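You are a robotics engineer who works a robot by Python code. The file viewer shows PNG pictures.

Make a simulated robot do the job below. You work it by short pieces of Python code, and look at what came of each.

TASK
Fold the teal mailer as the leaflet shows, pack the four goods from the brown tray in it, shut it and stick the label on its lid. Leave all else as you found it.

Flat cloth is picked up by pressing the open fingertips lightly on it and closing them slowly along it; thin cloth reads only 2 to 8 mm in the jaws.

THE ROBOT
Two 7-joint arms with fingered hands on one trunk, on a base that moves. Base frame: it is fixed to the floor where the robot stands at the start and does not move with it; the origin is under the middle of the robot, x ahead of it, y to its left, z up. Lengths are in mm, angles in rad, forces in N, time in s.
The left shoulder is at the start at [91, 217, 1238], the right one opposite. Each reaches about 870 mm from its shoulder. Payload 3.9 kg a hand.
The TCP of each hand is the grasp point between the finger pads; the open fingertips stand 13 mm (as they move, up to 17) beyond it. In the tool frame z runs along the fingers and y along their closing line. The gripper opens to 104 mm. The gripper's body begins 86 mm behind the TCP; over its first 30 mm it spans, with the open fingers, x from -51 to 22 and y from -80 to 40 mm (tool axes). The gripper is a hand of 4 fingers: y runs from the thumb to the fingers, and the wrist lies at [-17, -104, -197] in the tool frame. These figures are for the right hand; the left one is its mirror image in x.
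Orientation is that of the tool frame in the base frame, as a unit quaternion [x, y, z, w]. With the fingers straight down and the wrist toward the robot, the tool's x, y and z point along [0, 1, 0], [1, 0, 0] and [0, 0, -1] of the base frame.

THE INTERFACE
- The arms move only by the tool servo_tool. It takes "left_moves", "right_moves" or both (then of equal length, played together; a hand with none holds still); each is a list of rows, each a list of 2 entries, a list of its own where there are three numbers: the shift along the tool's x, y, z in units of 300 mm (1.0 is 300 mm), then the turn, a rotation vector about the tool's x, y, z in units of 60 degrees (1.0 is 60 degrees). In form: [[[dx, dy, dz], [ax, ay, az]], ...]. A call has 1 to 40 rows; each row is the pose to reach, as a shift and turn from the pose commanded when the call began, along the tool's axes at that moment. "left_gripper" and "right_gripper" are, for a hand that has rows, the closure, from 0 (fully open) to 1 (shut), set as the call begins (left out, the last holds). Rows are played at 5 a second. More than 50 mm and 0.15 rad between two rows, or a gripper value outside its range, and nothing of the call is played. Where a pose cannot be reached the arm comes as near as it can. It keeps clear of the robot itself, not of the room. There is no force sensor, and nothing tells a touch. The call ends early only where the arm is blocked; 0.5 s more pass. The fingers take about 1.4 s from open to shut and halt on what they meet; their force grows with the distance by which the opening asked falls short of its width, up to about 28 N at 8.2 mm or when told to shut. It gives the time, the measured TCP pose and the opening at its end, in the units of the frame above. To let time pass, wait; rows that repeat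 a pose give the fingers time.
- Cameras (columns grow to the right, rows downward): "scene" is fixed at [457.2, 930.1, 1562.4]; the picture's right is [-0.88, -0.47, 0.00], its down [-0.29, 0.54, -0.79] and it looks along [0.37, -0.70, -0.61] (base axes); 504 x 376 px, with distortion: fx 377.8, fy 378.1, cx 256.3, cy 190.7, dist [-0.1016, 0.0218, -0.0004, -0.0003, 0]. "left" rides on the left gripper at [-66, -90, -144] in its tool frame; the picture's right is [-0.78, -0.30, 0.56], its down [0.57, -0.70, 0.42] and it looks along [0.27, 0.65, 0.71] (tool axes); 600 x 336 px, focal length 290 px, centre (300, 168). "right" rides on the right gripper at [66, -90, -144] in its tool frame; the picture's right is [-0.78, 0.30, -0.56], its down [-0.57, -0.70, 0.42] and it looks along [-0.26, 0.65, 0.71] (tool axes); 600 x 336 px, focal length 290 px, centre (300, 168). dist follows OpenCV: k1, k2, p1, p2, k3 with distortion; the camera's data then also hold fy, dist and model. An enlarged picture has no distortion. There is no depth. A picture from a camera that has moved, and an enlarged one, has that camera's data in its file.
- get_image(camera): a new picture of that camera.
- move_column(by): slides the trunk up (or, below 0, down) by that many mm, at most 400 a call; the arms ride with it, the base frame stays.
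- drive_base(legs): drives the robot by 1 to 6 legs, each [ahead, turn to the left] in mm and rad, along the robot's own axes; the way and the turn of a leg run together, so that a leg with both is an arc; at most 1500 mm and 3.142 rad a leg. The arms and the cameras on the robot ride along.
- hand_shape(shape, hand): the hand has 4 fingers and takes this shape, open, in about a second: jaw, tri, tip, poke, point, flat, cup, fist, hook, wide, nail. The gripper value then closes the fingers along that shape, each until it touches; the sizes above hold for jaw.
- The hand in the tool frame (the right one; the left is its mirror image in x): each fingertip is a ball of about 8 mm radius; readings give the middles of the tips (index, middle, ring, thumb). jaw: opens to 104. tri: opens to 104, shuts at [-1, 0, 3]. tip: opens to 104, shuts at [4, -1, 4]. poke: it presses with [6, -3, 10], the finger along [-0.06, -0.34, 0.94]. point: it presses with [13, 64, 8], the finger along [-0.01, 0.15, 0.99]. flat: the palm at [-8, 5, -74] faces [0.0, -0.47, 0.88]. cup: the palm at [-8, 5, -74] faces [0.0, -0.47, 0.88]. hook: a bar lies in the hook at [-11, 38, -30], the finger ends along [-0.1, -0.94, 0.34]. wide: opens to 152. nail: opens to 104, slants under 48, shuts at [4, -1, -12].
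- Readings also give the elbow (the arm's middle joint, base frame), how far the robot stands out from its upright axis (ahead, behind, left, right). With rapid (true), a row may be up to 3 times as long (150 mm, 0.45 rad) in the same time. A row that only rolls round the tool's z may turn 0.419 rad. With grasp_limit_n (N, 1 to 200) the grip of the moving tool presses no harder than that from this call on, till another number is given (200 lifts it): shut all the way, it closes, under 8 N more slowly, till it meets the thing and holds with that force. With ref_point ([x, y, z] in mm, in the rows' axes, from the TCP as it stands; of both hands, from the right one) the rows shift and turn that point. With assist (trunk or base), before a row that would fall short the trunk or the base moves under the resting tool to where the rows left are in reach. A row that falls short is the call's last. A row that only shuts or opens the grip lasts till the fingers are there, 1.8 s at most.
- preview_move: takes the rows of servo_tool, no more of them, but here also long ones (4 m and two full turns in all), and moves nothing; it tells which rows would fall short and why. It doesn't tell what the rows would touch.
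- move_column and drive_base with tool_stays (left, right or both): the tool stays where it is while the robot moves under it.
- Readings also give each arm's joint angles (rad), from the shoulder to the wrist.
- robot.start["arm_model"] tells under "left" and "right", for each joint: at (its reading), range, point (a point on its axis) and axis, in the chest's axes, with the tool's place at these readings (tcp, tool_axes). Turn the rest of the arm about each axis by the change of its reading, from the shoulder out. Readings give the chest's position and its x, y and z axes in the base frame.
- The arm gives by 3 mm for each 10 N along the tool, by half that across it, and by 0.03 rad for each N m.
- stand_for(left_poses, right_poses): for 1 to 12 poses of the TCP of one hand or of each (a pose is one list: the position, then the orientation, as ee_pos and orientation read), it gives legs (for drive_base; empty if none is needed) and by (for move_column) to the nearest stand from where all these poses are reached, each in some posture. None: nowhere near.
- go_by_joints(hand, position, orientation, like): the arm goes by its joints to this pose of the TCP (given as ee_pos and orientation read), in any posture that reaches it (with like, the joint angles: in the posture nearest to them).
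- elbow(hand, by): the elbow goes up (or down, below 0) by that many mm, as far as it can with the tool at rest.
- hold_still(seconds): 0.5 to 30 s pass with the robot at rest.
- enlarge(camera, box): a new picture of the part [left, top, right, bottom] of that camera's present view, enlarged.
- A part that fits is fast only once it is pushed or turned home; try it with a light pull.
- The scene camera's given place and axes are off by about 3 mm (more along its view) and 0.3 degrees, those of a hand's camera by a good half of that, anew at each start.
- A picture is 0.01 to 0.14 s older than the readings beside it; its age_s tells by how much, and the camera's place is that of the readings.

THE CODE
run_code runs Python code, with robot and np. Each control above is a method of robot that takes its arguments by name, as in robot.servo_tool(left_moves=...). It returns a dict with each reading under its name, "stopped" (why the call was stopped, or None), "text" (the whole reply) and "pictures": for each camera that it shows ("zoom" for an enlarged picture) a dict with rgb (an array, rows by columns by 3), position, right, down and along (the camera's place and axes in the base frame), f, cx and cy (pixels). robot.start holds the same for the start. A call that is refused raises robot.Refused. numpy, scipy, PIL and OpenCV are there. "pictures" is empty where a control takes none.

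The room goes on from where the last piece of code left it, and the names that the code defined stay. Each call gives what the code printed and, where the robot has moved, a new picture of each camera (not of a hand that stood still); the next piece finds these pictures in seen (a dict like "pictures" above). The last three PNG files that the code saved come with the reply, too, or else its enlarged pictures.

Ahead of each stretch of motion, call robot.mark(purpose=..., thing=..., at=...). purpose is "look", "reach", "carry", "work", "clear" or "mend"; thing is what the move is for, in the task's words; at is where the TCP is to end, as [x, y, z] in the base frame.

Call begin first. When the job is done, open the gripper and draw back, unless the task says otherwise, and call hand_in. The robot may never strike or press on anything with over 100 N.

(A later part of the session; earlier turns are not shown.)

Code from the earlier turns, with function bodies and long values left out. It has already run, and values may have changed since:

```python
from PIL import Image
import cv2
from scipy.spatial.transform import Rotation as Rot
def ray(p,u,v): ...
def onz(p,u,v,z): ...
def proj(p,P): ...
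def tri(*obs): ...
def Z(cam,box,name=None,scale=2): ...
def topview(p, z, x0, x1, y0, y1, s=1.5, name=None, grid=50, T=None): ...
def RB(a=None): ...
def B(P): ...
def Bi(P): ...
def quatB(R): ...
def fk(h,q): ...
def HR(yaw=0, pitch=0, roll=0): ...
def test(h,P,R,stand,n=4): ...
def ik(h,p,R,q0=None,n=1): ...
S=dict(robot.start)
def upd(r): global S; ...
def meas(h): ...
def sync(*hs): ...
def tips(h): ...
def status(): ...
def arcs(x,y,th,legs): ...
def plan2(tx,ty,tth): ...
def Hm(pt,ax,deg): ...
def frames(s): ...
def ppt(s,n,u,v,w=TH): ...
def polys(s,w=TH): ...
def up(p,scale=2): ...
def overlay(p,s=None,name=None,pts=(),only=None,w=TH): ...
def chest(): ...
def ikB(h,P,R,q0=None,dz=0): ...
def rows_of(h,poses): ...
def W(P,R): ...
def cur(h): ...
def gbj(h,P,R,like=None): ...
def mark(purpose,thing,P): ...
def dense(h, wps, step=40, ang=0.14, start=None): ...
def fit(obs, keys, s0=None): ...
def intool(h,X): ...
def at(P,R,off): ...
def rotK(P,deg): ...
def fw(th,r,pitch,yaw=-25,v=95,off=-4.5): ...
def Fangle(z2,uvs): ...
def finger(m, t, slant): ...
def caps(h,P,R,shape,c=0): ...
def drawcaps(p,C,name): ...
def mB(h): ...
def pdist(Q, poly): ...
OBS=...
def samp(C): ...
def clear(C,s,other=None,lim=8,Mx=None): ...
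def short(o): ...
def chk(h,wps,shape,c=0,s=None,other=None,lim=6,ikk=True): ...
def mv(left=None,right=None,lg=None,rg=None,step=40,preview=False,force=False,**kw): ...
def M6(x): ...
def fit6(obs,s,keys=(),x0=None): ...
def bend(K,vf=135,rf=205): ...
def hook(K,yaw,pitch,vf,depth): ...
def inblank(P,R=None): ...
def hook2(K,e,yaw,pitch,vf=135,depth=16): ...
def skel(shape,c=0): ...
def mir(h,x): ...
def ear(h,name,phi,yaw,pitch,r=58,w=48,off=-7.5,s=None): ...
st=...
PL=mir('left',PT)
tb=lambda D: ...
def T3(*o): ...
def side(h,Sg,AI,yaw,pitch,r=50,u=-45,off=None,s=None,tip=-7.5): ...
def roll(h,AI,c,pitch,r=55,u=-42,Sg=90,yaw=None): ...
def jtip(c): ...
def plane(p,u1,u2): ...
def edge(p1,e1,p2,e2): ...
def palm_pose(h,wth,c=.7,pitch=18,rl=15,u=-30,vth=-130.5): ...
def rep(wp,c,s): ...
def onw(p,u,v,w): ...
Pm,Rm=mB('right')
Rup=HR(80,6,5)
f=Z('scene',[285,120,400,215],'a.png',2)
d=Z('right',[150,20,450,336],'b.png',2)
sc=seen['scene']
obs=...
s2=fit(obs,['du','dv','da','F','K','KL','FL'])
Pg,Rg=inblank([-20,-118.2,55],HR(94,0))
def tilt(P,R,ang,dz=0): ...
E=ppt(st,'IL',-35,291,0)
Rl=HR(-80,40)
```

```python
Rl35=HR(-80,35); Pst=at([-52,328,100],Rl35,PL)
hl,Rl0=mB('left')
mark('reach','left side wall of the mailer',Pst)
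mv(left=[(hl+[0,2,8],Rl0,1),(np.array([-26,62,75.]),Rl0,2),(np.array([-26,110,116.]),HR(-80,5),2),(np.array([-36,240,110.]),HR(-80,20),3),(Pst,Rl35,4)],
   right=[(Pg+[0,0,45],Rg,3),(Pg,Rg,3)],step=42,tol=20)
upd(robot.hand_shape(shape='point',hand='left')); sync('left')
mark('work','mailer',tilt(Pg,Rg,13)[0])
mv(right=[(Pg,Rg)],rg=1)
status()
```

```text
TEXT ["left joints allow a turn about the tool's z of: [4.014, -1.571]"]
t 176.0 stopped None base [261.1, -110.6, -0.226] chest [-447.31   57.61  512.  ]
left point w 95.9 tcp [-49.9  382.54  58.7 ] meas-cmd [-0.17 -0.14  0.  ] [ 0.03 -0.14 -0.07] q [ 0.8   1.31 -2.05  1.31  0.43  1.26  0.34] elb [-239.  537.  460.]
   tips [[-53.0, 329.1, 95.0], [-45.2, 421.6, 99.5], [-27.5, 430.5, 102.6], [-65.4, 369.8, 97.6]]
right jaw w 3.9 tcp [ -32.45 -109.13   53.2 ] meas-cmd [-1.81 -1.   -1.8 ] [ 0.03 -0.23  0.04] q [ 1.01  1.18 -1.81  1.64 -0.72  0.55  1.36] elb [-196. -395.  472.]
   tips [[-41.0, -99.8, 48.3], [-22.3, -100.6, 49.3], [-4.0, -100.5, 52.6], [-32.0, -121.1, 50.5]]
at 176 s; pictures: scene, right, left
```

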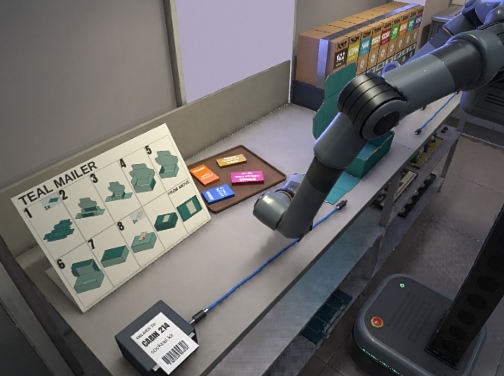

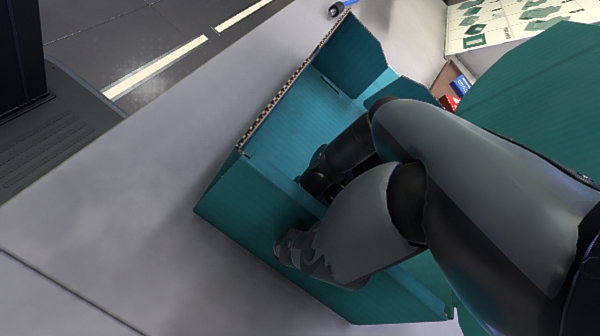

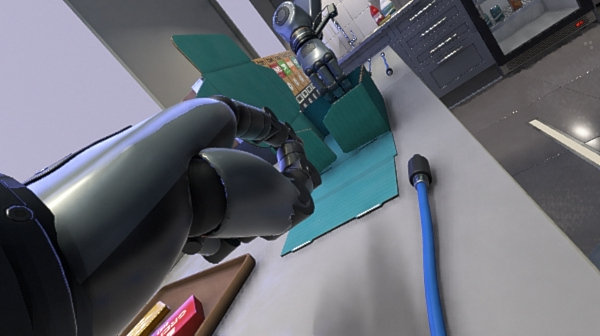

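```python
Rl=HR(-80,40)
mv(right=[tilt(Pg,Rg,0.5,-3)+(1,),tilt(Pg,Rg,5,-3)+(1,),tilt(Pg,Rg,9.5,-3)+(1,),tilt(Pg,Rg,14,-3)+(2,)],left=[(at([-51,326,52],Rl,PL),Rl,5)])
status()
a=Z('left',[200,30,500,280],'a.png',2)
f=Z('scene',[285,120,400,215],'b.png',2)
```

```text
TEXT ["left joints allow a turn about the tool's z of: [3.316, -2.094]"]
t 178.1 stopped None base [261.1, -110.6, -0.226] chest [-448.47   57.78  509.7 ]
left point w 95.9 tcp [-45.26 376.68   8.8 ] meas-cmd [ 1.6  -0.73 -0.01] [ 0.43 -0.24 -0.1 ] q [ 0.68  1.08 -2.05  1.01  0.54  1.43  0.29] elb [-227.  508.  397.]
   tips [[-49.4, 326.1, 48.9], [-41.4, 418.6, 46.7], [-23.8, 427.8, 49.5], [-61.7, 366.9, 48.2]]
right jaw w 2.0 tcp [ -31.37 -120.35   52.7 ] meas-cmd [-0.93  1.22  1.2 ] [-0.51 -0.32  0.3 ] q [ 0.76  1.21 -1.59  1.55 -0.46  0.73  0.99] elb [-231. -408.  438.]
   tips [[-40.1, -112.1, 50.8], [-21.3, -111.1, 50.9], [-2.9, -111.6, 54.1], [-29.9, -130.0, 47.4]]
at 178 s; pictures: scene, right, left, a.png, b.png
```

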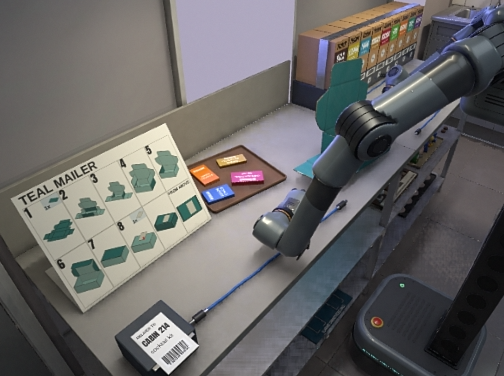

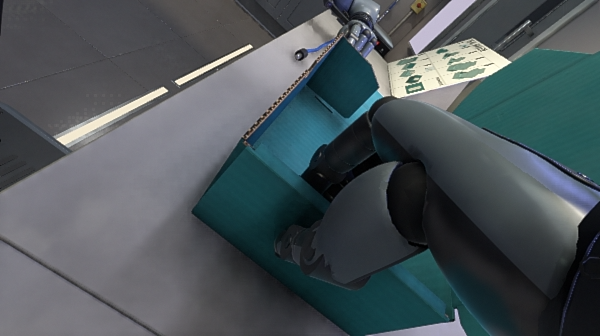

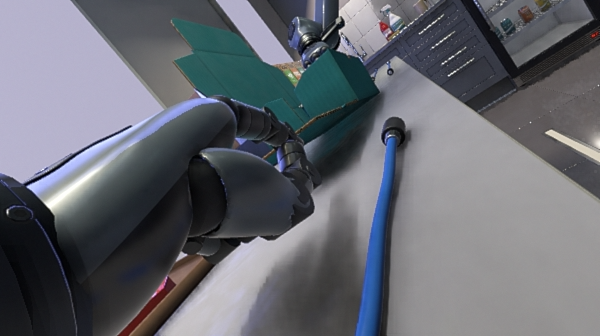

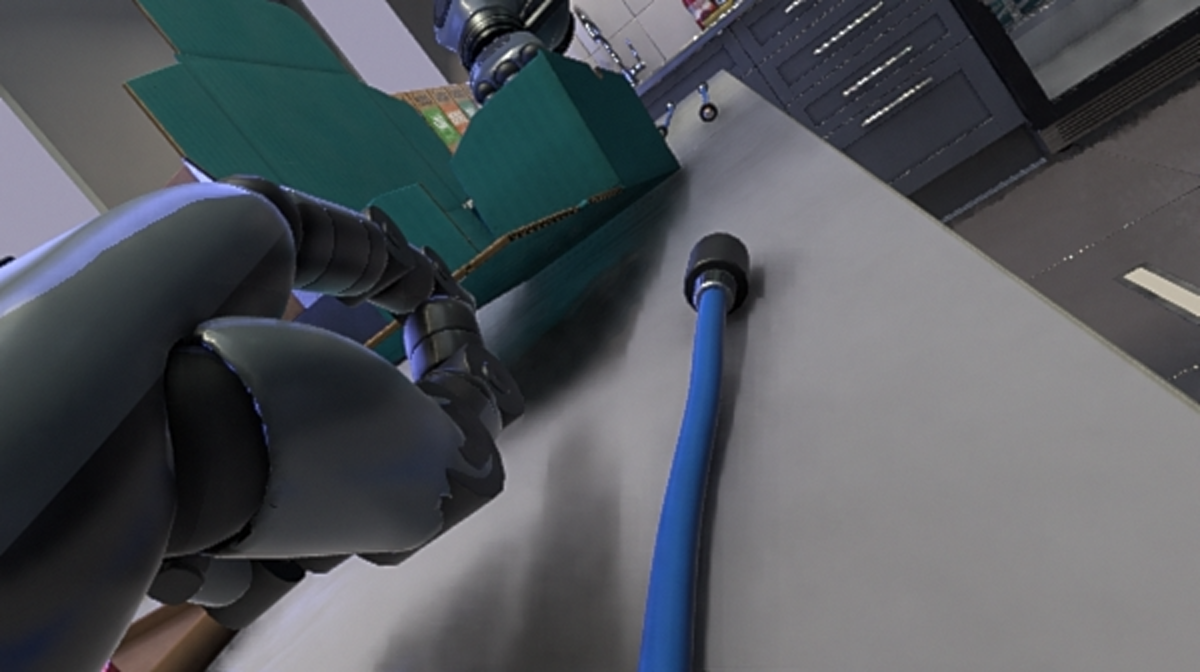

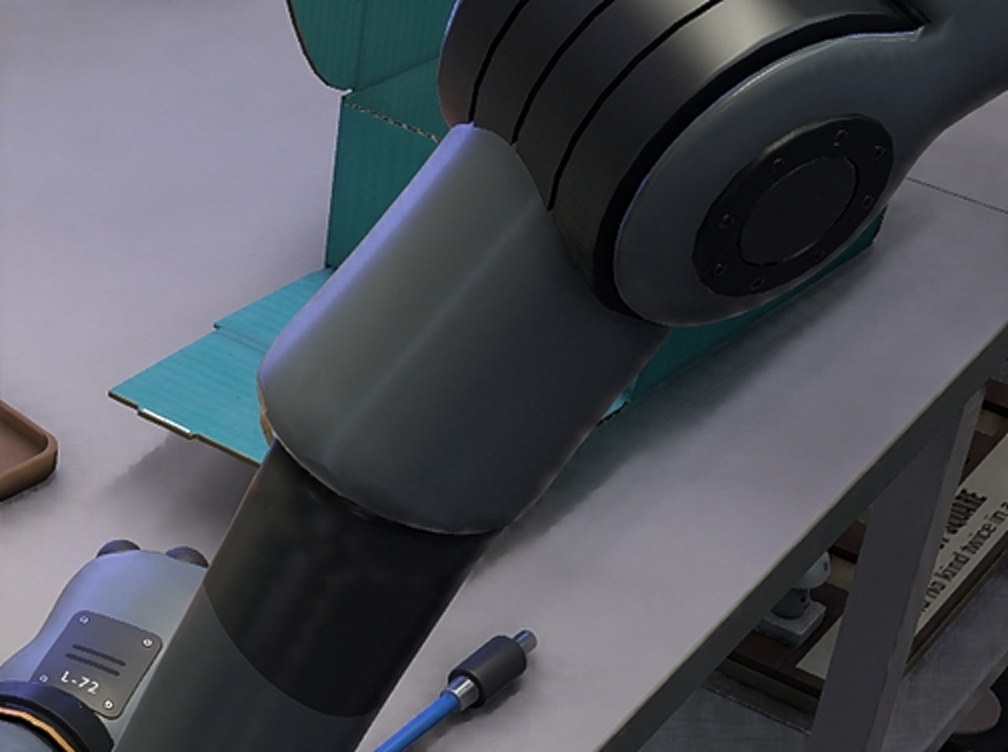

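```python
obs=[(f,(108,392),'IL',(71,287.5)),(f,(216,324),'SL',(78,203)),(f,(627,402),'SL',(-78,121.5)),(f,(342,97),'K',(157.5,118)),(f,(873,246),'base',(-78,-121.5,0)),
(a,(508,234),'IL',(-71,287.5)),(a,(622,187),'SL',(-78,121.5)),(a,(680,167),'base',(-78,-123,0)),(a,(543,50),'F',(-157.5,118,0)),(a,(124,84),'WL',(275,181.5))]
Mx,s6=fit6(obs,st,['SL'],x0=None)
for u in (-71,-38,0,71): print(u,np.round((Mx@frames(s6)['IL']@[u,291,0,1])[:3],1))
```

```text
[-4.9 -1.6 15.   7.3 -0.4 -1.8 -0. ] [0.8 1.4 0.3 0.9 0.7 1.3 0.9 1.5 0.6 3.7]
-71 [-67.  289.1  51.5]
-38 [-34.1 288.   51.8]
0 [  3.9 286.8  52.1]
71 [ 74.9 284.6  52.6]
at 178 s; pictures: none, as the robot has not moved
```

```python
P0,R0_=cur('right')
Q=Rot.from_euler('x',7,degrees=True).as_matrix()
mv(right=[(P0+[0,-1,-3.5],R0_,1),(P0+[0,-8,-4.5],Q@R0_,3)])
status()
a=Z('left',[200,30,500,280],'a.png',2)
f=Z('scene',[285,120,400,215],'b.png',2)
```

```text
t 179.3 stopped None base [261.1, -110.6, -0.226] chest [-449.58   56.72  510.2 ]
left point w 95.9 tcp [-47.14 377.3    9.9 ] meas-cmd [-0.27 -0.11  1.09] [ 0.43 -0.24 -0.1 ] q [ 0.68  1.08 -2.05  1.01  0.54  1.43  0.29] elb [-227.  508.  397.]
   tips [[-51.2, 326.8, 50.0], [-43.3, 419.3, 47.8], [-25.7, 428.4, 50.6], [-63.6, 367.5, 49.3]]
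right jaw w 2.1 tcp [ -31.63 -128.69   51.5 ] meas-cmd [-1.19  0.88  4.5 ] [ 0.1  -0.27  0.32] q [ 0.67  1.18 -1.52  1.47 -0.34  0.85  0.84] elb [-242. -412.  421.]
   tips [[-40.4, -120.3, 50.7], [-21.6, -119.5, 51.9], [-3.2, -120.2, 54.0], [-30.2, -137.5, 45.0]]
at 179 s; pictures: scene, right, a.png, b.png
```

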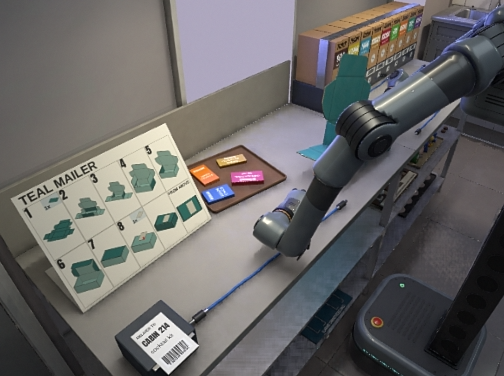

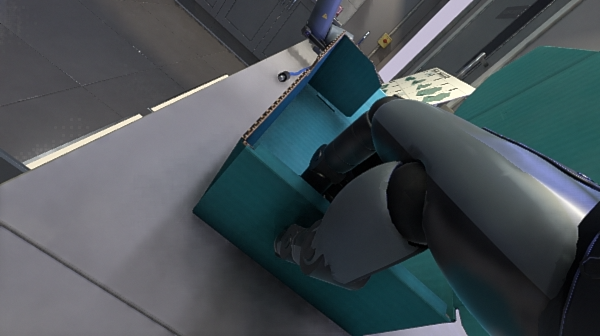

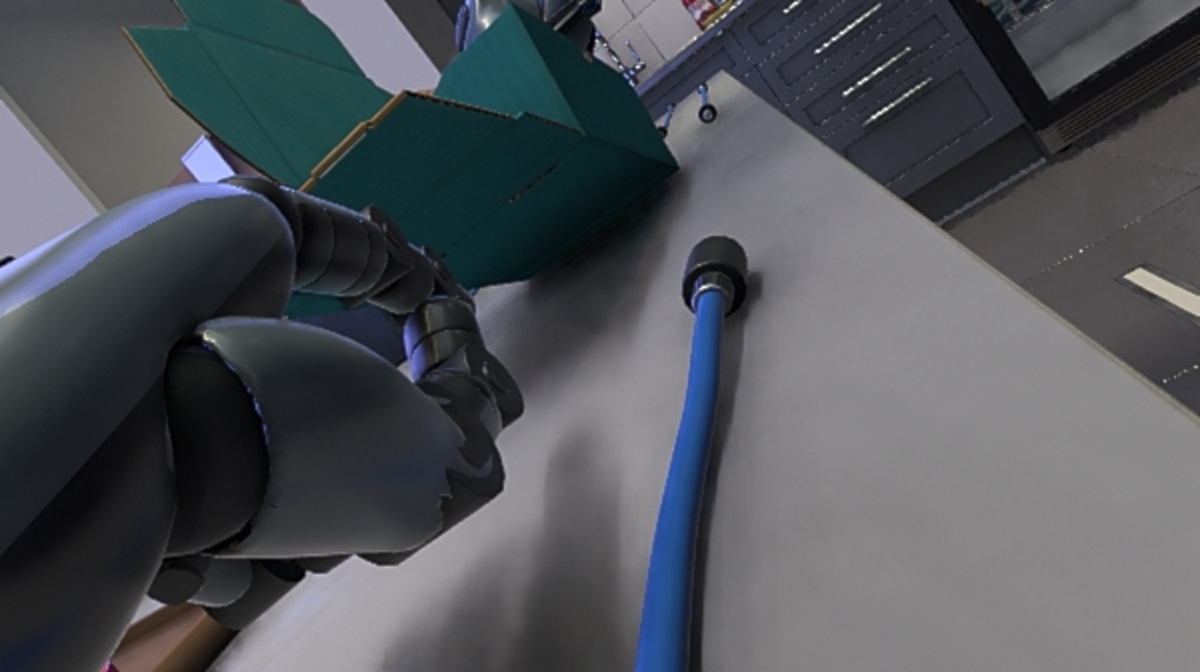

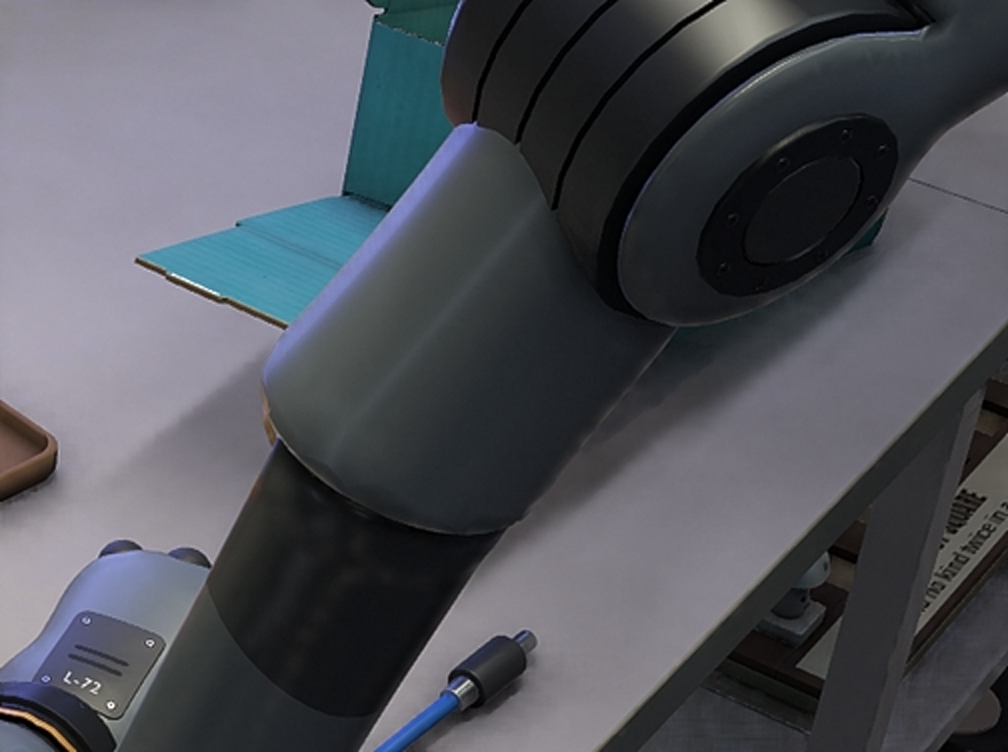

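```python
obs=[(f,(136,259),'IL',(71,287.5)),(f,(237,221),'SL',(78,203)),(f,(374,20),'K',(157.5,118)),(f,(873,246),'base',(-78,-121.5,0)),(f,(343,195),'SL',(78,121.5)),
(a,(405,91),'IL',(-71,287.5)),(a,(584,133),'SL',(-78,121.5)),(a,(680,167),'base',(-78,-123,0)),(a,(509,3),'F',(-157.5,118,0)),(a,(522,113),'SL',(-78,203)),(a,(124,29),'WL',(275,181.5))]
Mx,s6=fit6(obs,st,['SL'],x0=None)
for u in (-71,-38,0,71): print(u,np.round((Mx@frames(s6)['IL']@[u,291,0,1])[:3],1))
print((Mx@[0,-122.9,0,1]).round(1))
for tip in ([-34,240,62],[-34,236,72],[-34,232,76]):
    print(tip,short(clear(caps('left',at(tip,Rl,PL),Rl,'point'),s6,None,25,Mx)))
```

```text
[-4.8 -7.  31.4 15.3 -0.6 -2.2  0.2] [0.5 0.3 1.6 0.8 2.9 0.6 0.1 1.8 1.6 0.6 3.3]
-71 [-65.5 276.2 107.9]
-38 [-32.6 274.9 108.2]
0 [  5.4 273.4 108.6]
71 [ 76.4 270.6 109.3]
[  -9.1 -125.5   -1.     1. ]
[-34, 240, 62] f00|IL:15.6 f01|IL:16.6 f02|IL:20.4
[-34, 236, 72] f00|IL:4.9 f01|IL:5.9 f02|IL:9.7
[-34, 232, 76] f00|IL:-0.0 f01|IL:1.0 f02|IL:4.7 f10|IL:22.2 t2|IL:23.7 f11|IL:24.7
at 179 s; pictures: none, as the robot has not moved
```

```python
mark('reach','left side wall of the mailer',at([-34,232,74],Rl,PL))
mv(left=[(at([-42,280,54],Rl,PL),Rl,1),(at([-34,236,66],Rl,PL),Rl,2),(at([-34,232,76],Rl,PL),Rl,1)],step=48)
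Pm,Rm=mB('right')
Rh=HR(84,0); Ph=np.array([-20,-48,14.7])
wr=[(Pm,Rm,1),(Pm+[0,-13,46],HR(92,16),2),(np.array([-26,-105,112.]),HR(88,8),1),(Ph+[0,-10,80],Rh,1),(Ph+[0,-4,35],Rh,1),(Ph+[0,0,6],Rh,2),(Ph+[0,0,-7],Rh,2)]
for w_ in wr[:5]: print(np.round(w_[0]),short(clear(caps('right',w_[0],w_[1],'jaw',.6),s6,None,12,Mx)))
status()
```

```text
TEXT ["left joints allow a turn about the tool's z of: [3.316, -1.92]"]
[ -32. -129.   52.] t2|SR:10.4
[ -32. -142.   98.] 
[ -26. -105.  112.] 
[-20. -58.  95.] 
[-20. -52.  50.] f12|base:8.0 f02|base:8.4
t 181.2 stopped None base [261.1, -110.6, -0.226] chest [-448.45   57.17  510.6 ]
left point w 95.9 tcp [-29.83 283.24  32.8 ] meas-cmd [ 0.03 -0.18 -0.01] [ 0.43 -0.24 -0.1 ] q [ 0.78  1.15 -1.99  1.36  0.52  1.13  0.27] elb [-215.  512.  426.]
   tips [[-33.9, 232.7, 72.9], [-26.0, 325.2, 70.7], [-8.4, 334.4, 73.5], [-46.3, 273.5, 72.2]]
right jaw w 1.6 tcp [ -31.51 -128.77   51.5 ] meas-cmd [-1.07  0.8   4.5 ] [ 0.1  -0.27  0.32] q [ 0.67  1.18 -1.52  1.47 -0.34  0.85  0.84] elb [-242. -412.  421.]
   tips [[-40.2, -120.4, 50.7], [-21.6, -118.9, 51.4], [-2.4, -120.8, 53.3], [-30.0, -137.6, 45.0]]
at 181 s; pictures: scene, left
```

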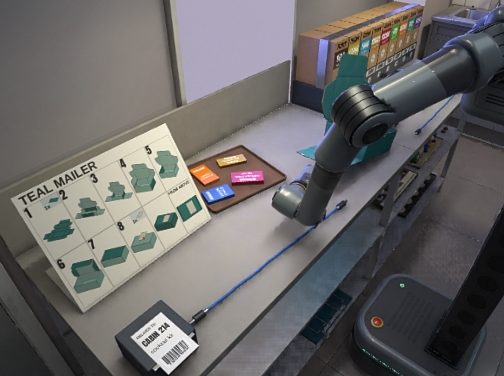

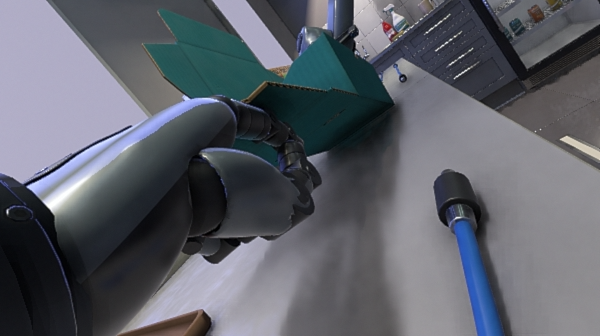

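```python
mark('work','left side wall of the mailer',Ph)
wr[0]=(Pm,Rm,2)
mv(right=wr,rg=.6,step=48)
status()
a=Z('left',[200,10,500,260],'a.png',2)
d=Z('right',[200,0,460,200],'b.png',2)
f=Z('scene',[285,120,400,215],'c.png',2)
```

```text
t 184.3 stopped None base [261.1, -110.6, -0.226] chest [-448.84   57.08  510.8 ]
left point w 95.9 tcp [-30.11 283.08  32.8 ] meas-cmd [-0.24 -0.34 -0.01] [ 0.43 -0.24 -0.1 ] q [ 0.78  1.15 -1.99  1.36  0.52  1.13  0.27] elb [-215.  512.  426.]
   tips [[-34.2, 232.5, 72.9], [-26.3, 325.0, 70.7], [-8.7, 334.2, 73.5], [-46.6, 273.3, 72.2]]
right jaw w 42.3 tcp [-22.24 -45.57  12.9 ] meas-cmd [-2.24  2.43  5.2 ] [ 0.7  -0.19  0.15] q [ 0.95  0.99 -1.79  1.55 -0.78  0.35  1.59] elb [-177. -365.  428.]
   tips [[-28.4, -17.8, 9.2], [-8.6, -18.8, 9.7], [11.9, -18.9, 14.1], [-25.4, -76.8, 8.7]]
at 184 s; pictures: scene, right, a.png, b.png, c.png
```

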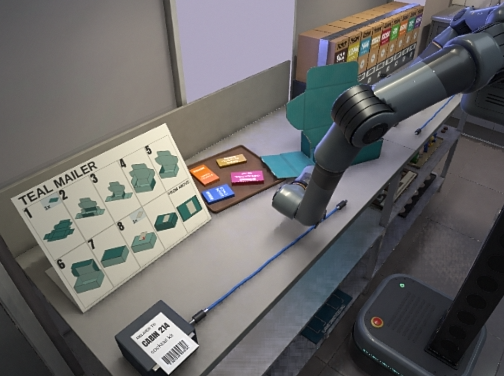

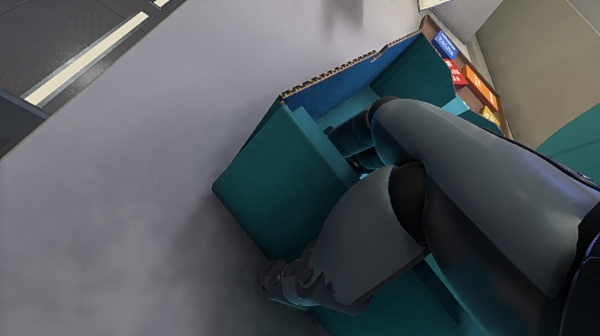

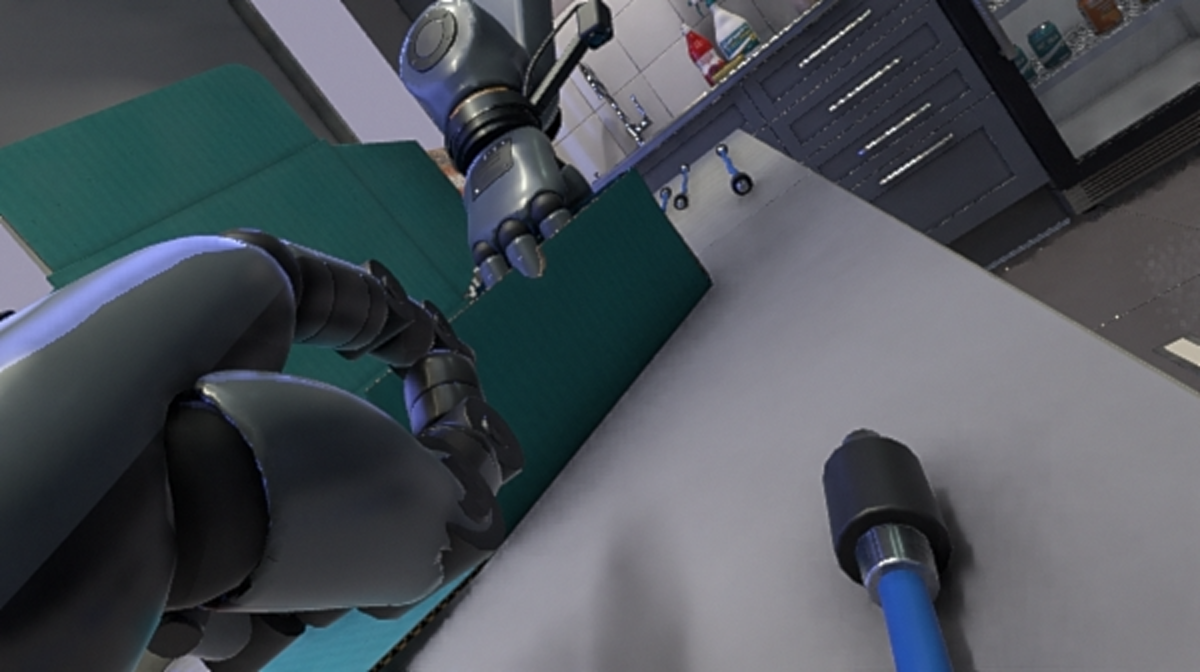

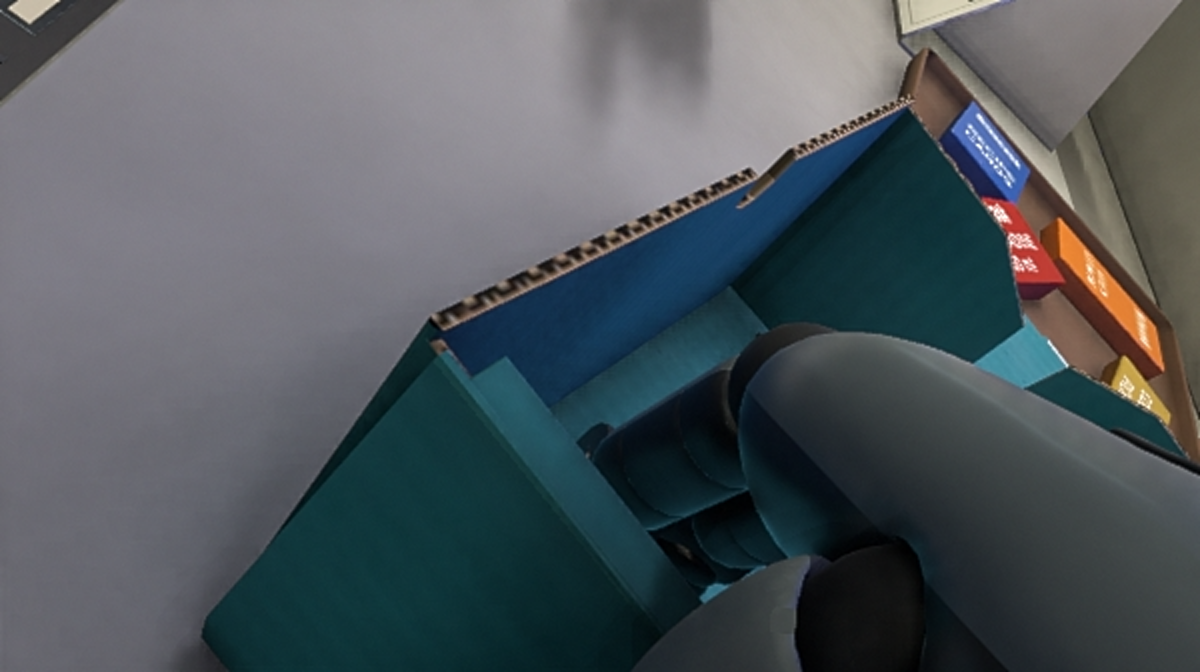

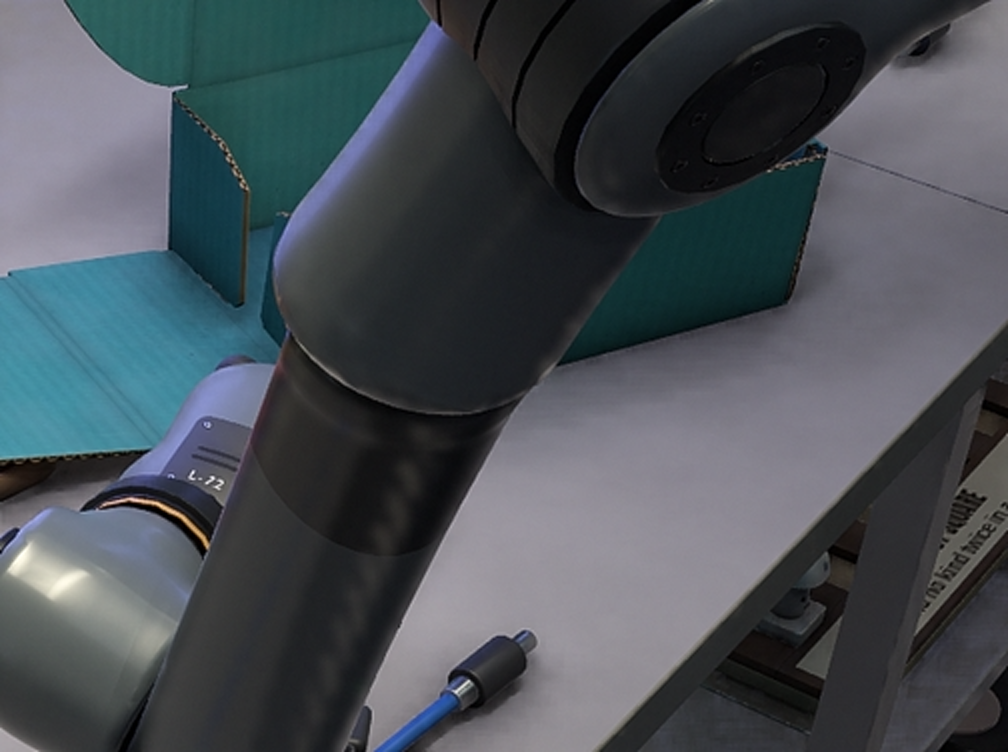

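```python
f=Z('scene',[180,120,400,225],'a.png',2)
d=Z('right',[190,0,520,336],'b.png',2)
a=Z('left',[150,0,450,336],'c.png',2)
```

```text
at 184 s; pictures: a.png, b.png, c.png
```

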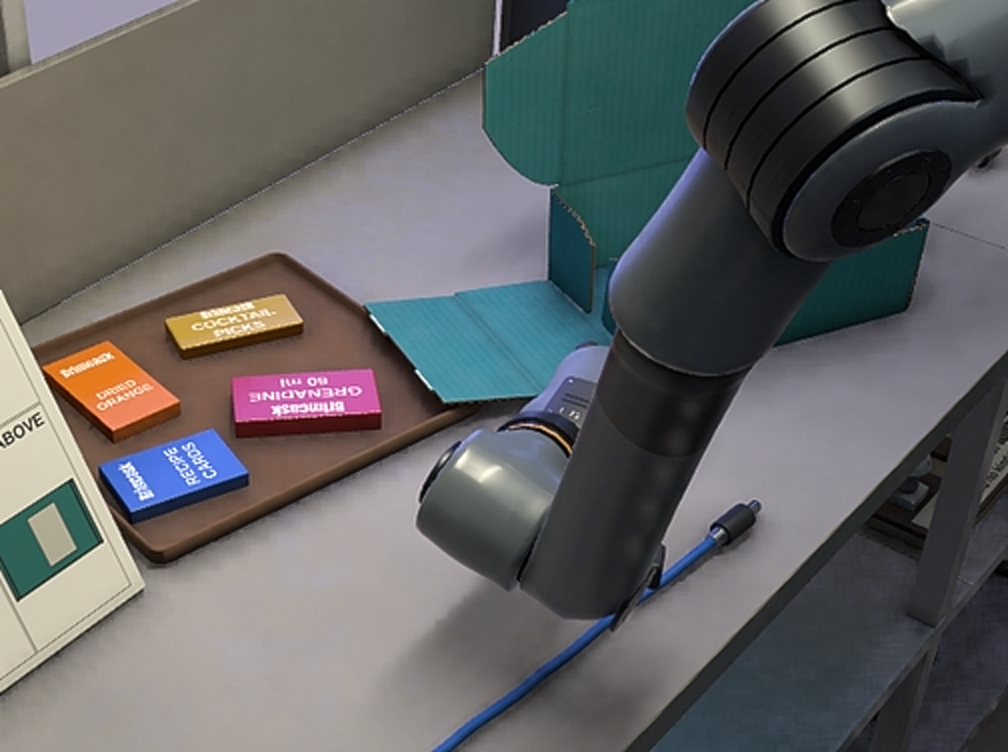

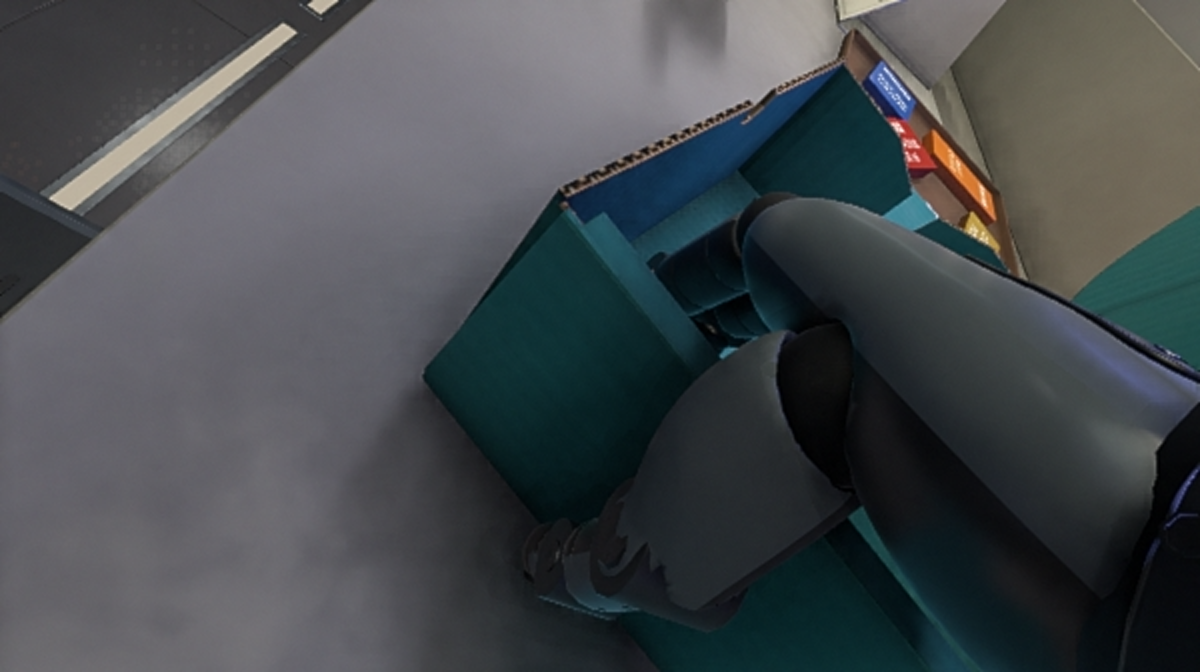

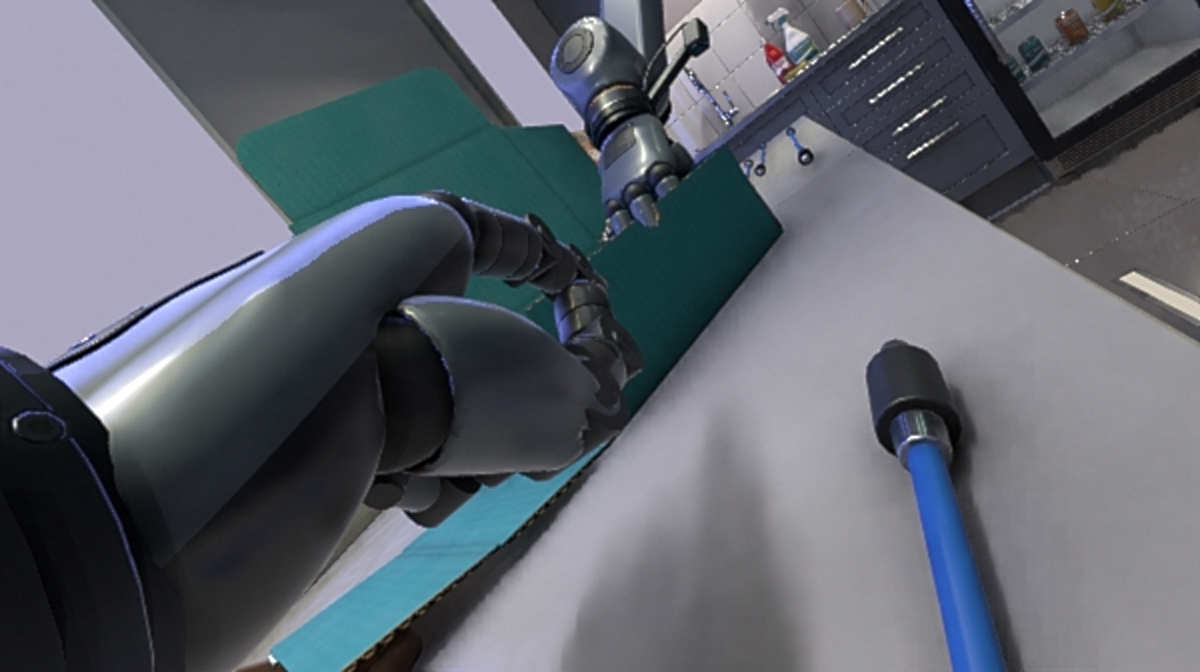

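```python
obs=[(f,(367,304),'IL',(71,287.5)),(f,(444,402),'IL',(-71,287.5)),(f,(456,293),'SL',(78,203)),(f,(550,281),'SL',(78,121.5)),(f,(551,190),'K',(157.5,118)),(f,(907,310),'base',(-78,-121.5,0)),(f,(930,221),'F',(-157.5,-118,0)),
(a,(783,232),'base',(-78,-123,0)),(a,(726,145),'F',(-157.5,-118,0)),(a,(565,125),'WR',(275,-181.5)),(d,(423,376),'base',(-78,-123,0)),(d,(558,190),'F',(-157.5,-118,0)),(d,(846,58),'F',(-157.5,118))]
Mx,s6=fit6(obs,st,['SL','F','K'],x0=[50,30,0,0,0,-30])
print(np.round(Mx,2))
for n,q in (('IL',(-71,287.5)),('IL',(71,287.5)),('base',(-76.5,-121.5)),('base',(76.5,-121.5))): print(n,q,np.round((Mx@frames(s6)[n]@[q[0],q[1],0,1])[:3],1))
sc0=robot.start['pictures']['scene']['rgb']; sc=seen['scene']['rgb']
im=np.vstack([cv2.resize(x[140:225,175:300],None,fx=6,fy=6,interpolation=cv2.INTER_CUBIC) for x in (sc0,sc)]); Image.fromarray(im).save('a.png')
print(short(clear(caps('right',*mB('right'),'jaw',.6),s6,None,8,Mx)))
```

```text
[ 44.9  28.9  -1.3   0.    1.  -26.    7.8  85.6  86.1] [3.1 1.1 2.2 5.4 1.2 0.3 2.1 2.8 2.4 0.8 4.1 1.  1.2]
[[ 0.9   0.44  0.01 44.85]
 [-0.44  0.9  -0.01 28.85]
 [-0.02  0.    1.   -1.29]
 [ 0.    0.    0.    1.  ]]
IL (-71, 287.5) [106.6 317.   22.6]
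IL (71, 287.5) [234.3 254.9  20.2]
base (-76.5, -121.5) [-77.1 -46.9  -0.1]
base (76.5, -121.5) [  60.4 -113.9   -2.6]
t2|SR:-7.5 t2|FR:-4.0 t1|SR:-2.5 t2|IR:-1.0 t0|SR:-0.8 t0|AR:-0.8 f12|base:-0.3 f02|base:-0.2 t2|base:0.3 t1|FR:1.0 t2|table:1.8 f12|table:1.8 f02|table:2.1 t0|FR:3.8 t1|IR:4.0 f22|base:4.1 t0|IR:5.7 f22|table:5.8 t1|AR:7.8
at 184 s; pictures: a.png
```

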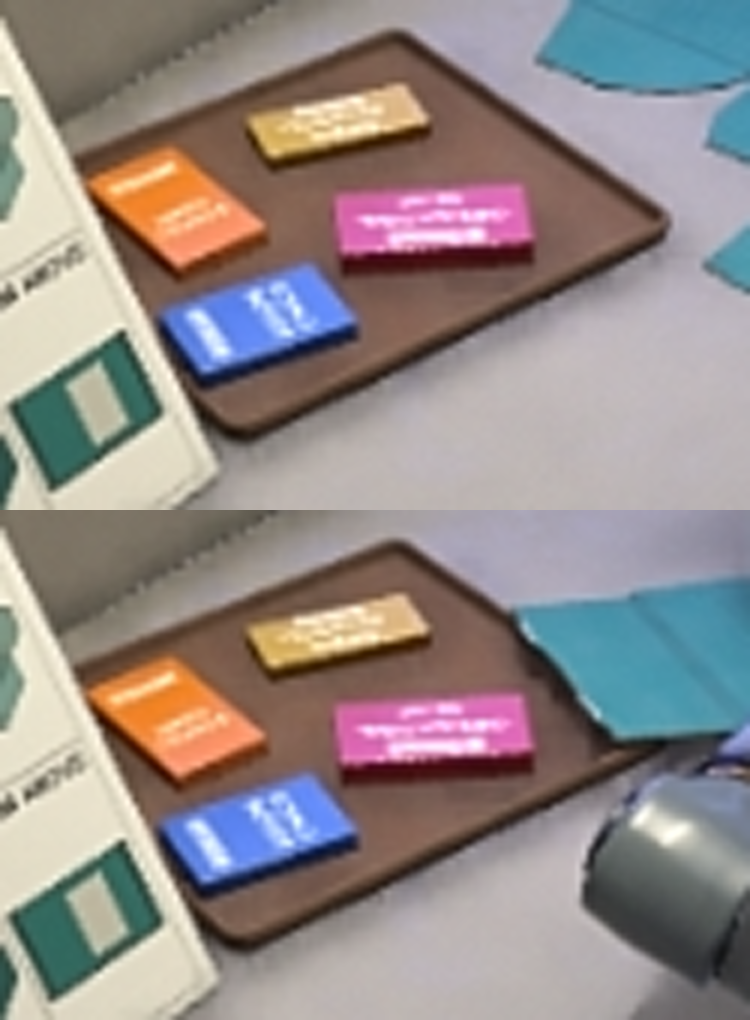

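```python
st.update(du=44.5,dv=29.5,da=-26,F=86,K=84,SL=5)
Pm,Rm=mB('right')
Pg,Rg=inblank([-14,-118.2,19],HR(94,0)); print(Pg)
mark('mend','mailer',Pg)
mv(right=[(Pm+[0,-1,6],Rm,1),(Pg,Rg,3)],left=[(at([-22,290,70],Rl,PL),Rl,2),(at([-15,335,54],Rl,PL),Rl,2)],step=40)
mv(right=[(Pg,Rg)],rg=1)
status(); print(S['right_fingertips'])
```

```text
[-19.9 -70.6  19. ]
TEXT ["left joints allow a turn about the tool's z of: [3.491, -1.745]"]
t 187.7 stopped None base [261.1, -110.6, -0.226] chest [-447.55   57.26  511.3 ]
left point w 95.9 tcp [ -9.61 385.45  11.5 ] meas-cmd [ 1.25 -0.97  0.69] [ 0.26 -0.16 -0.14] q [ 0.68  0.97 -2.05  0.78  0.56  1.51  0.39] elb [-214.  488.  374.]
   tips [[-13.7, 335.0, 51.7], [-5.7, 427.5, 49.3], [11.9, 436.7, 52.0], [-26.0, 375.8, 50.9]]
right jaw w 4.4 tcp [-22.34 -69.43  18.3 ] meas-cmd [-2.44  1.17 -0.7 ] [-0.02 -0.23  0.13] q [ 0.99  1.09 -1.89  1.68 -0.77  0.12  1.8 ] elb [-183. -382.  450.]
   tips [[-26.3, -57.1, 15.0], [-8.6, -67.0, 15.0], [8.1, -74.7, 16.9], [-27.8, -82.0, 15.8]]
[[8.3, 10.0, 3.3], [-11.8, 7.4, 3.4], [-30.2, 6.4, 1.5], [0.4, -13.7, 2.5]]
at 188 s; pictures: scene, right, left
```

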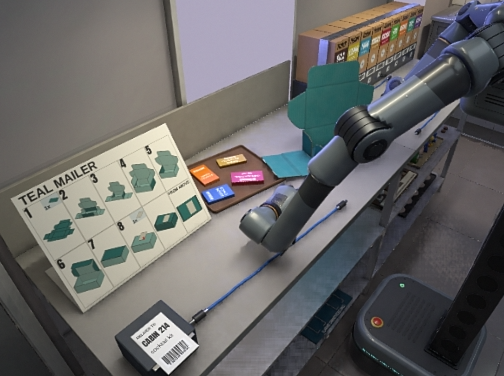

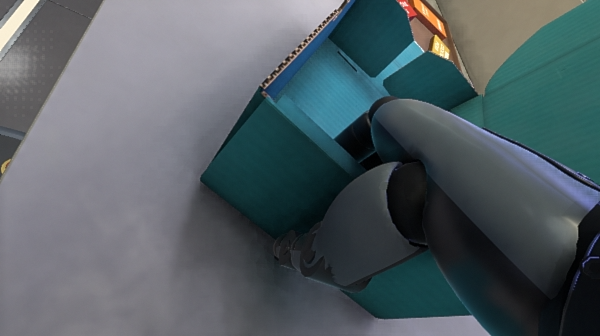

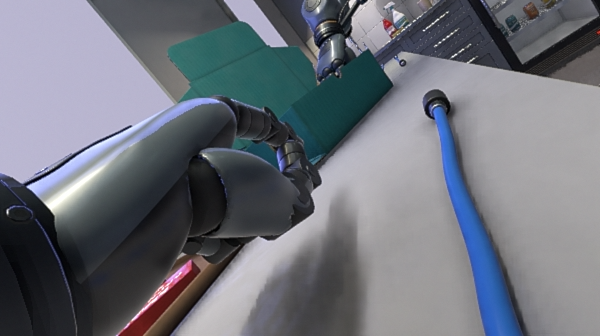

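```python
Pt=np.array([-24,-118,19.5])
mark('mend','mailer',Pt)
mv(right=[(Pg+[0,0,.5],HR(68,13),2),(Pg*.5+Pt*.5,HR(81,19),3),(Pt,HR(94.5,23),3)])
status()
a=Z('left',[200,10,500,260],'a.png',2)
f=Z('scene',[285,110,400,215],'b.png',2)
d=Z('right',[170,0,500,336],'c.png',2)
```

```text
t 189.8 stopped None base [261.1, -110.6, -0.226] chest [-447.64   57.24  511.3 ]
left point w 95.9 tcp [ -9.61 385.45  11.5 ] meas-cmd [ 1.25 -0.97  0.69] [ 0.26 -0.16 -0.14] q [ 0.68  0.97 -2.05  0.78  0.56  1.51  0.39] elb [-214.  488.  374.]
   tips [[-13.7, 335.0, 51.7], [-5.7, 427.5, 49.3], [11.9, 436.7, 52.0], [-26.0, 375.8, 50.9]]
right jaw w 1.5 tcp [ -25.01 -116.63   18.2 ] meas-cmd [-1.01  1.37 -1.3 ] [-0.36 -0.8   0.31] q [ 0.48  1.   -1.24  1.26 -0.56  0.97  0.93] elb [-257. -389.  362.]
   tips [[-33.8, -105.7, 18.5], [-13.9, -107.5, 18.1], [4.2, -108.2, 20.0], [-23.9, -124.9, 12.1]]
at 190 s; pictures: scene, right, a.png, b.png, c.png
```

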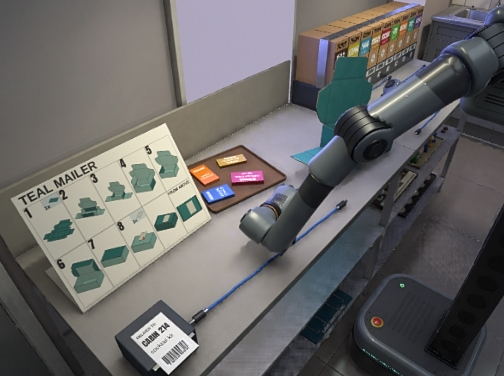

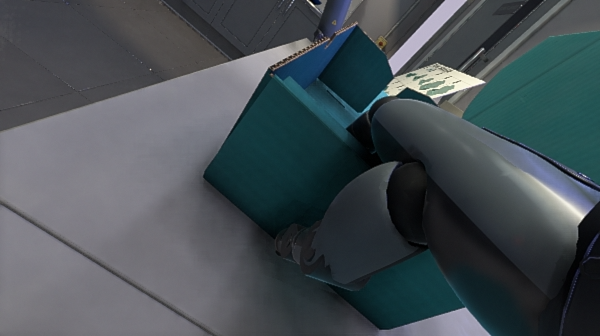

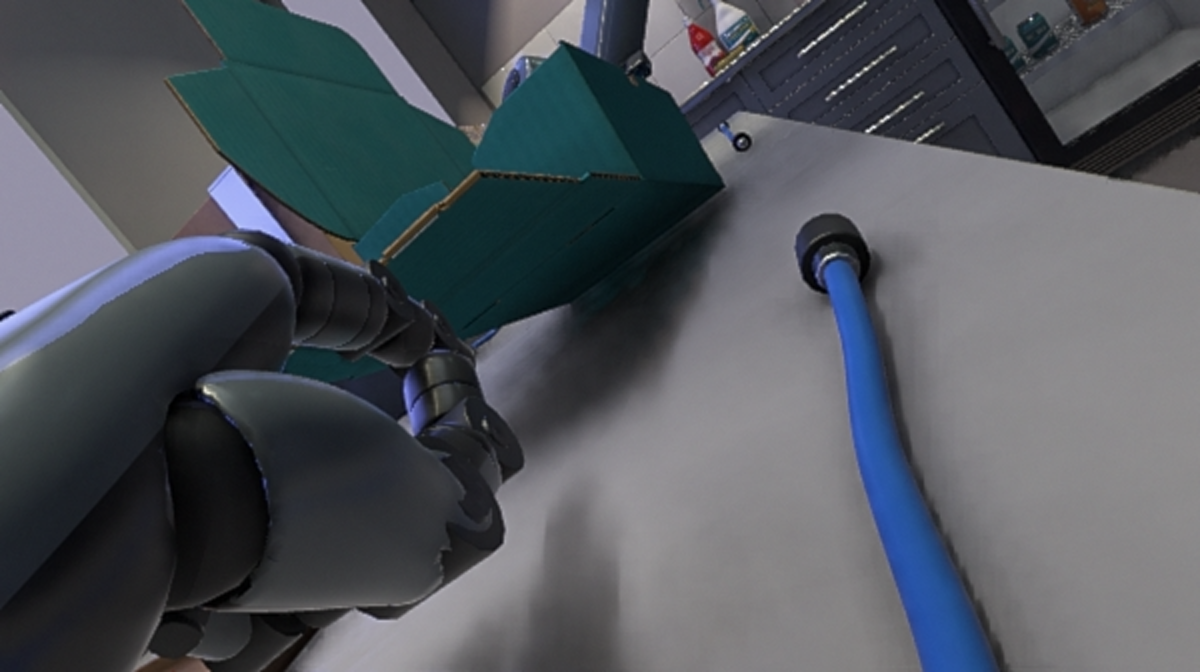

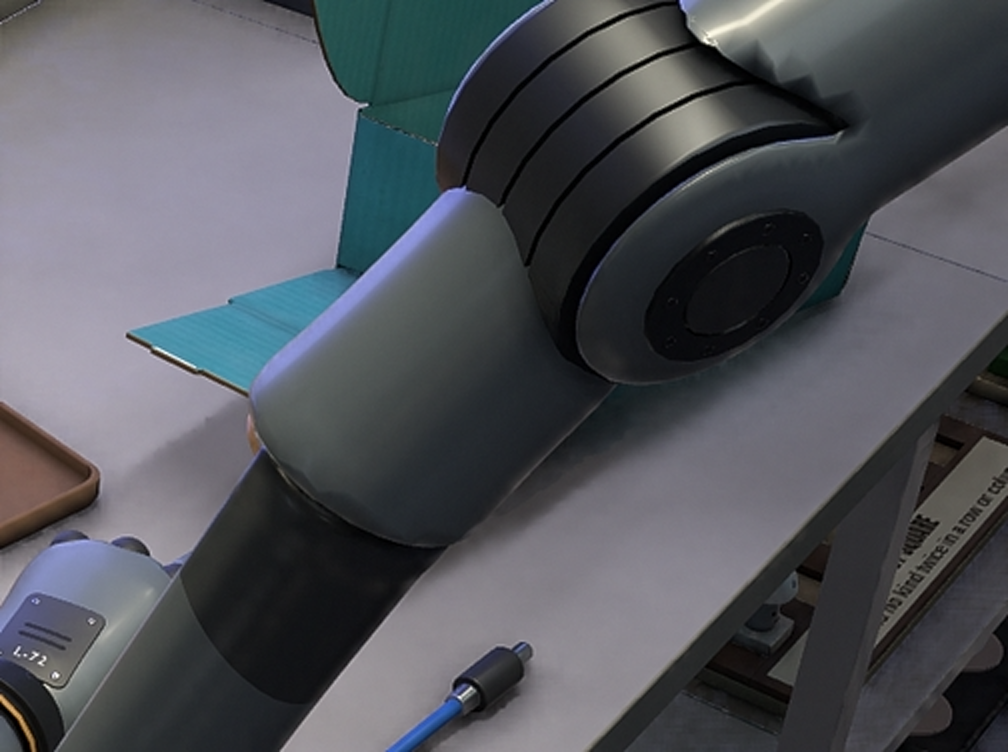

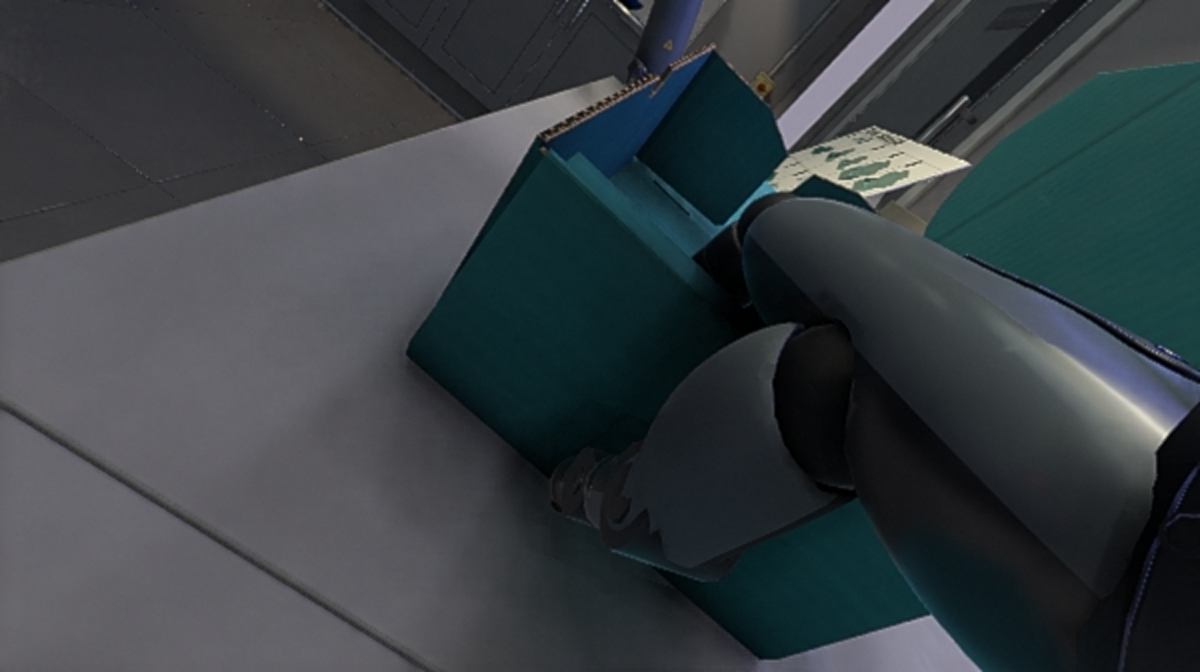

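```python
obs=[(f,(127,333),'IL',(71,287.5)),(f,(230,300),'SL',(78,203)),(f,(358,109),'K',(157.5,118)),(f,(840,295),'base',(-78,-121.5,0)),(f,(338,267),'SL',(78,121.5)),
(a,(478,170),'IL',(-71,287.5)),(a,(642,178),'SL',(-78,121.5)),(a,(725,186),'base',(-78,-123,0)),(a,(561,41),'F',(-157.5,118,0)),(a,(592,174),'SL',(-78,203)),(a,(166,79),'WL',(275,181.5)),(d,(406,353),'base',(-78,-123,0)),(d,(761,660),'base',(78,-123,0)),(d,(714,45),'F',(-157.5,118))]
Mx,s6=fit6(obs,dict(st,SL=0),['SL'],x0=None)
for u in (-71,-10,0,71): print(u,np.round((Mx@frames(s6)['IL']@[u,291,0,1])[:3],1))
print((Mx@[0,-122.9,0,1]).round(1))
for tip in ([0,240,62],[0,238,68],[0,236,74]):
    print(tip,short(clear(caps('left',at(tip,Rl,PL),Rl,'point'),s6,None,20,Mx)))
```

```text
[-0.6 -4.  25.1 11.3  0.2 -5.7  1.5] [0.9 2.3 1.6 0.5 4.4 1.5 0.9 1.1 2.2 2.7 4.8 3.5 2.6 1.1]
-71 [-42.6 286.2  86.5]
-10 [ 18.1 280.1  86.3]
0 [ 28.1 279.1  86.3]
71 [ 98.7 272.   86.1]
[ -12.7 -123.9    1.1    1. ]
[0, 240, 62] f00|IL:-7.1 f01|IL:-6.1 f02|IL:-1.0 t2|IL:16.8 f10|IL:18.2 f11|IL:19.2
[0, 238, 68] f01|IL:-10.2 f00|IL:-9.4 f02|IL:-7.3 t2|IL:10.5 f10|IL:12.5 f11|IL:13.5 t1|IL:17.9
[0, 236, 74] f02|IL:-8.3 f01|IL:-5.7 f00|IL:-3.1 t2|IL:4.2 f10|IL:7.2 f11|IL:8.2 t1|IL:11.9 f20|IL:18.9 f21|IL:19.9
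at 190 s; pictures: none, as the robot has not moved
```

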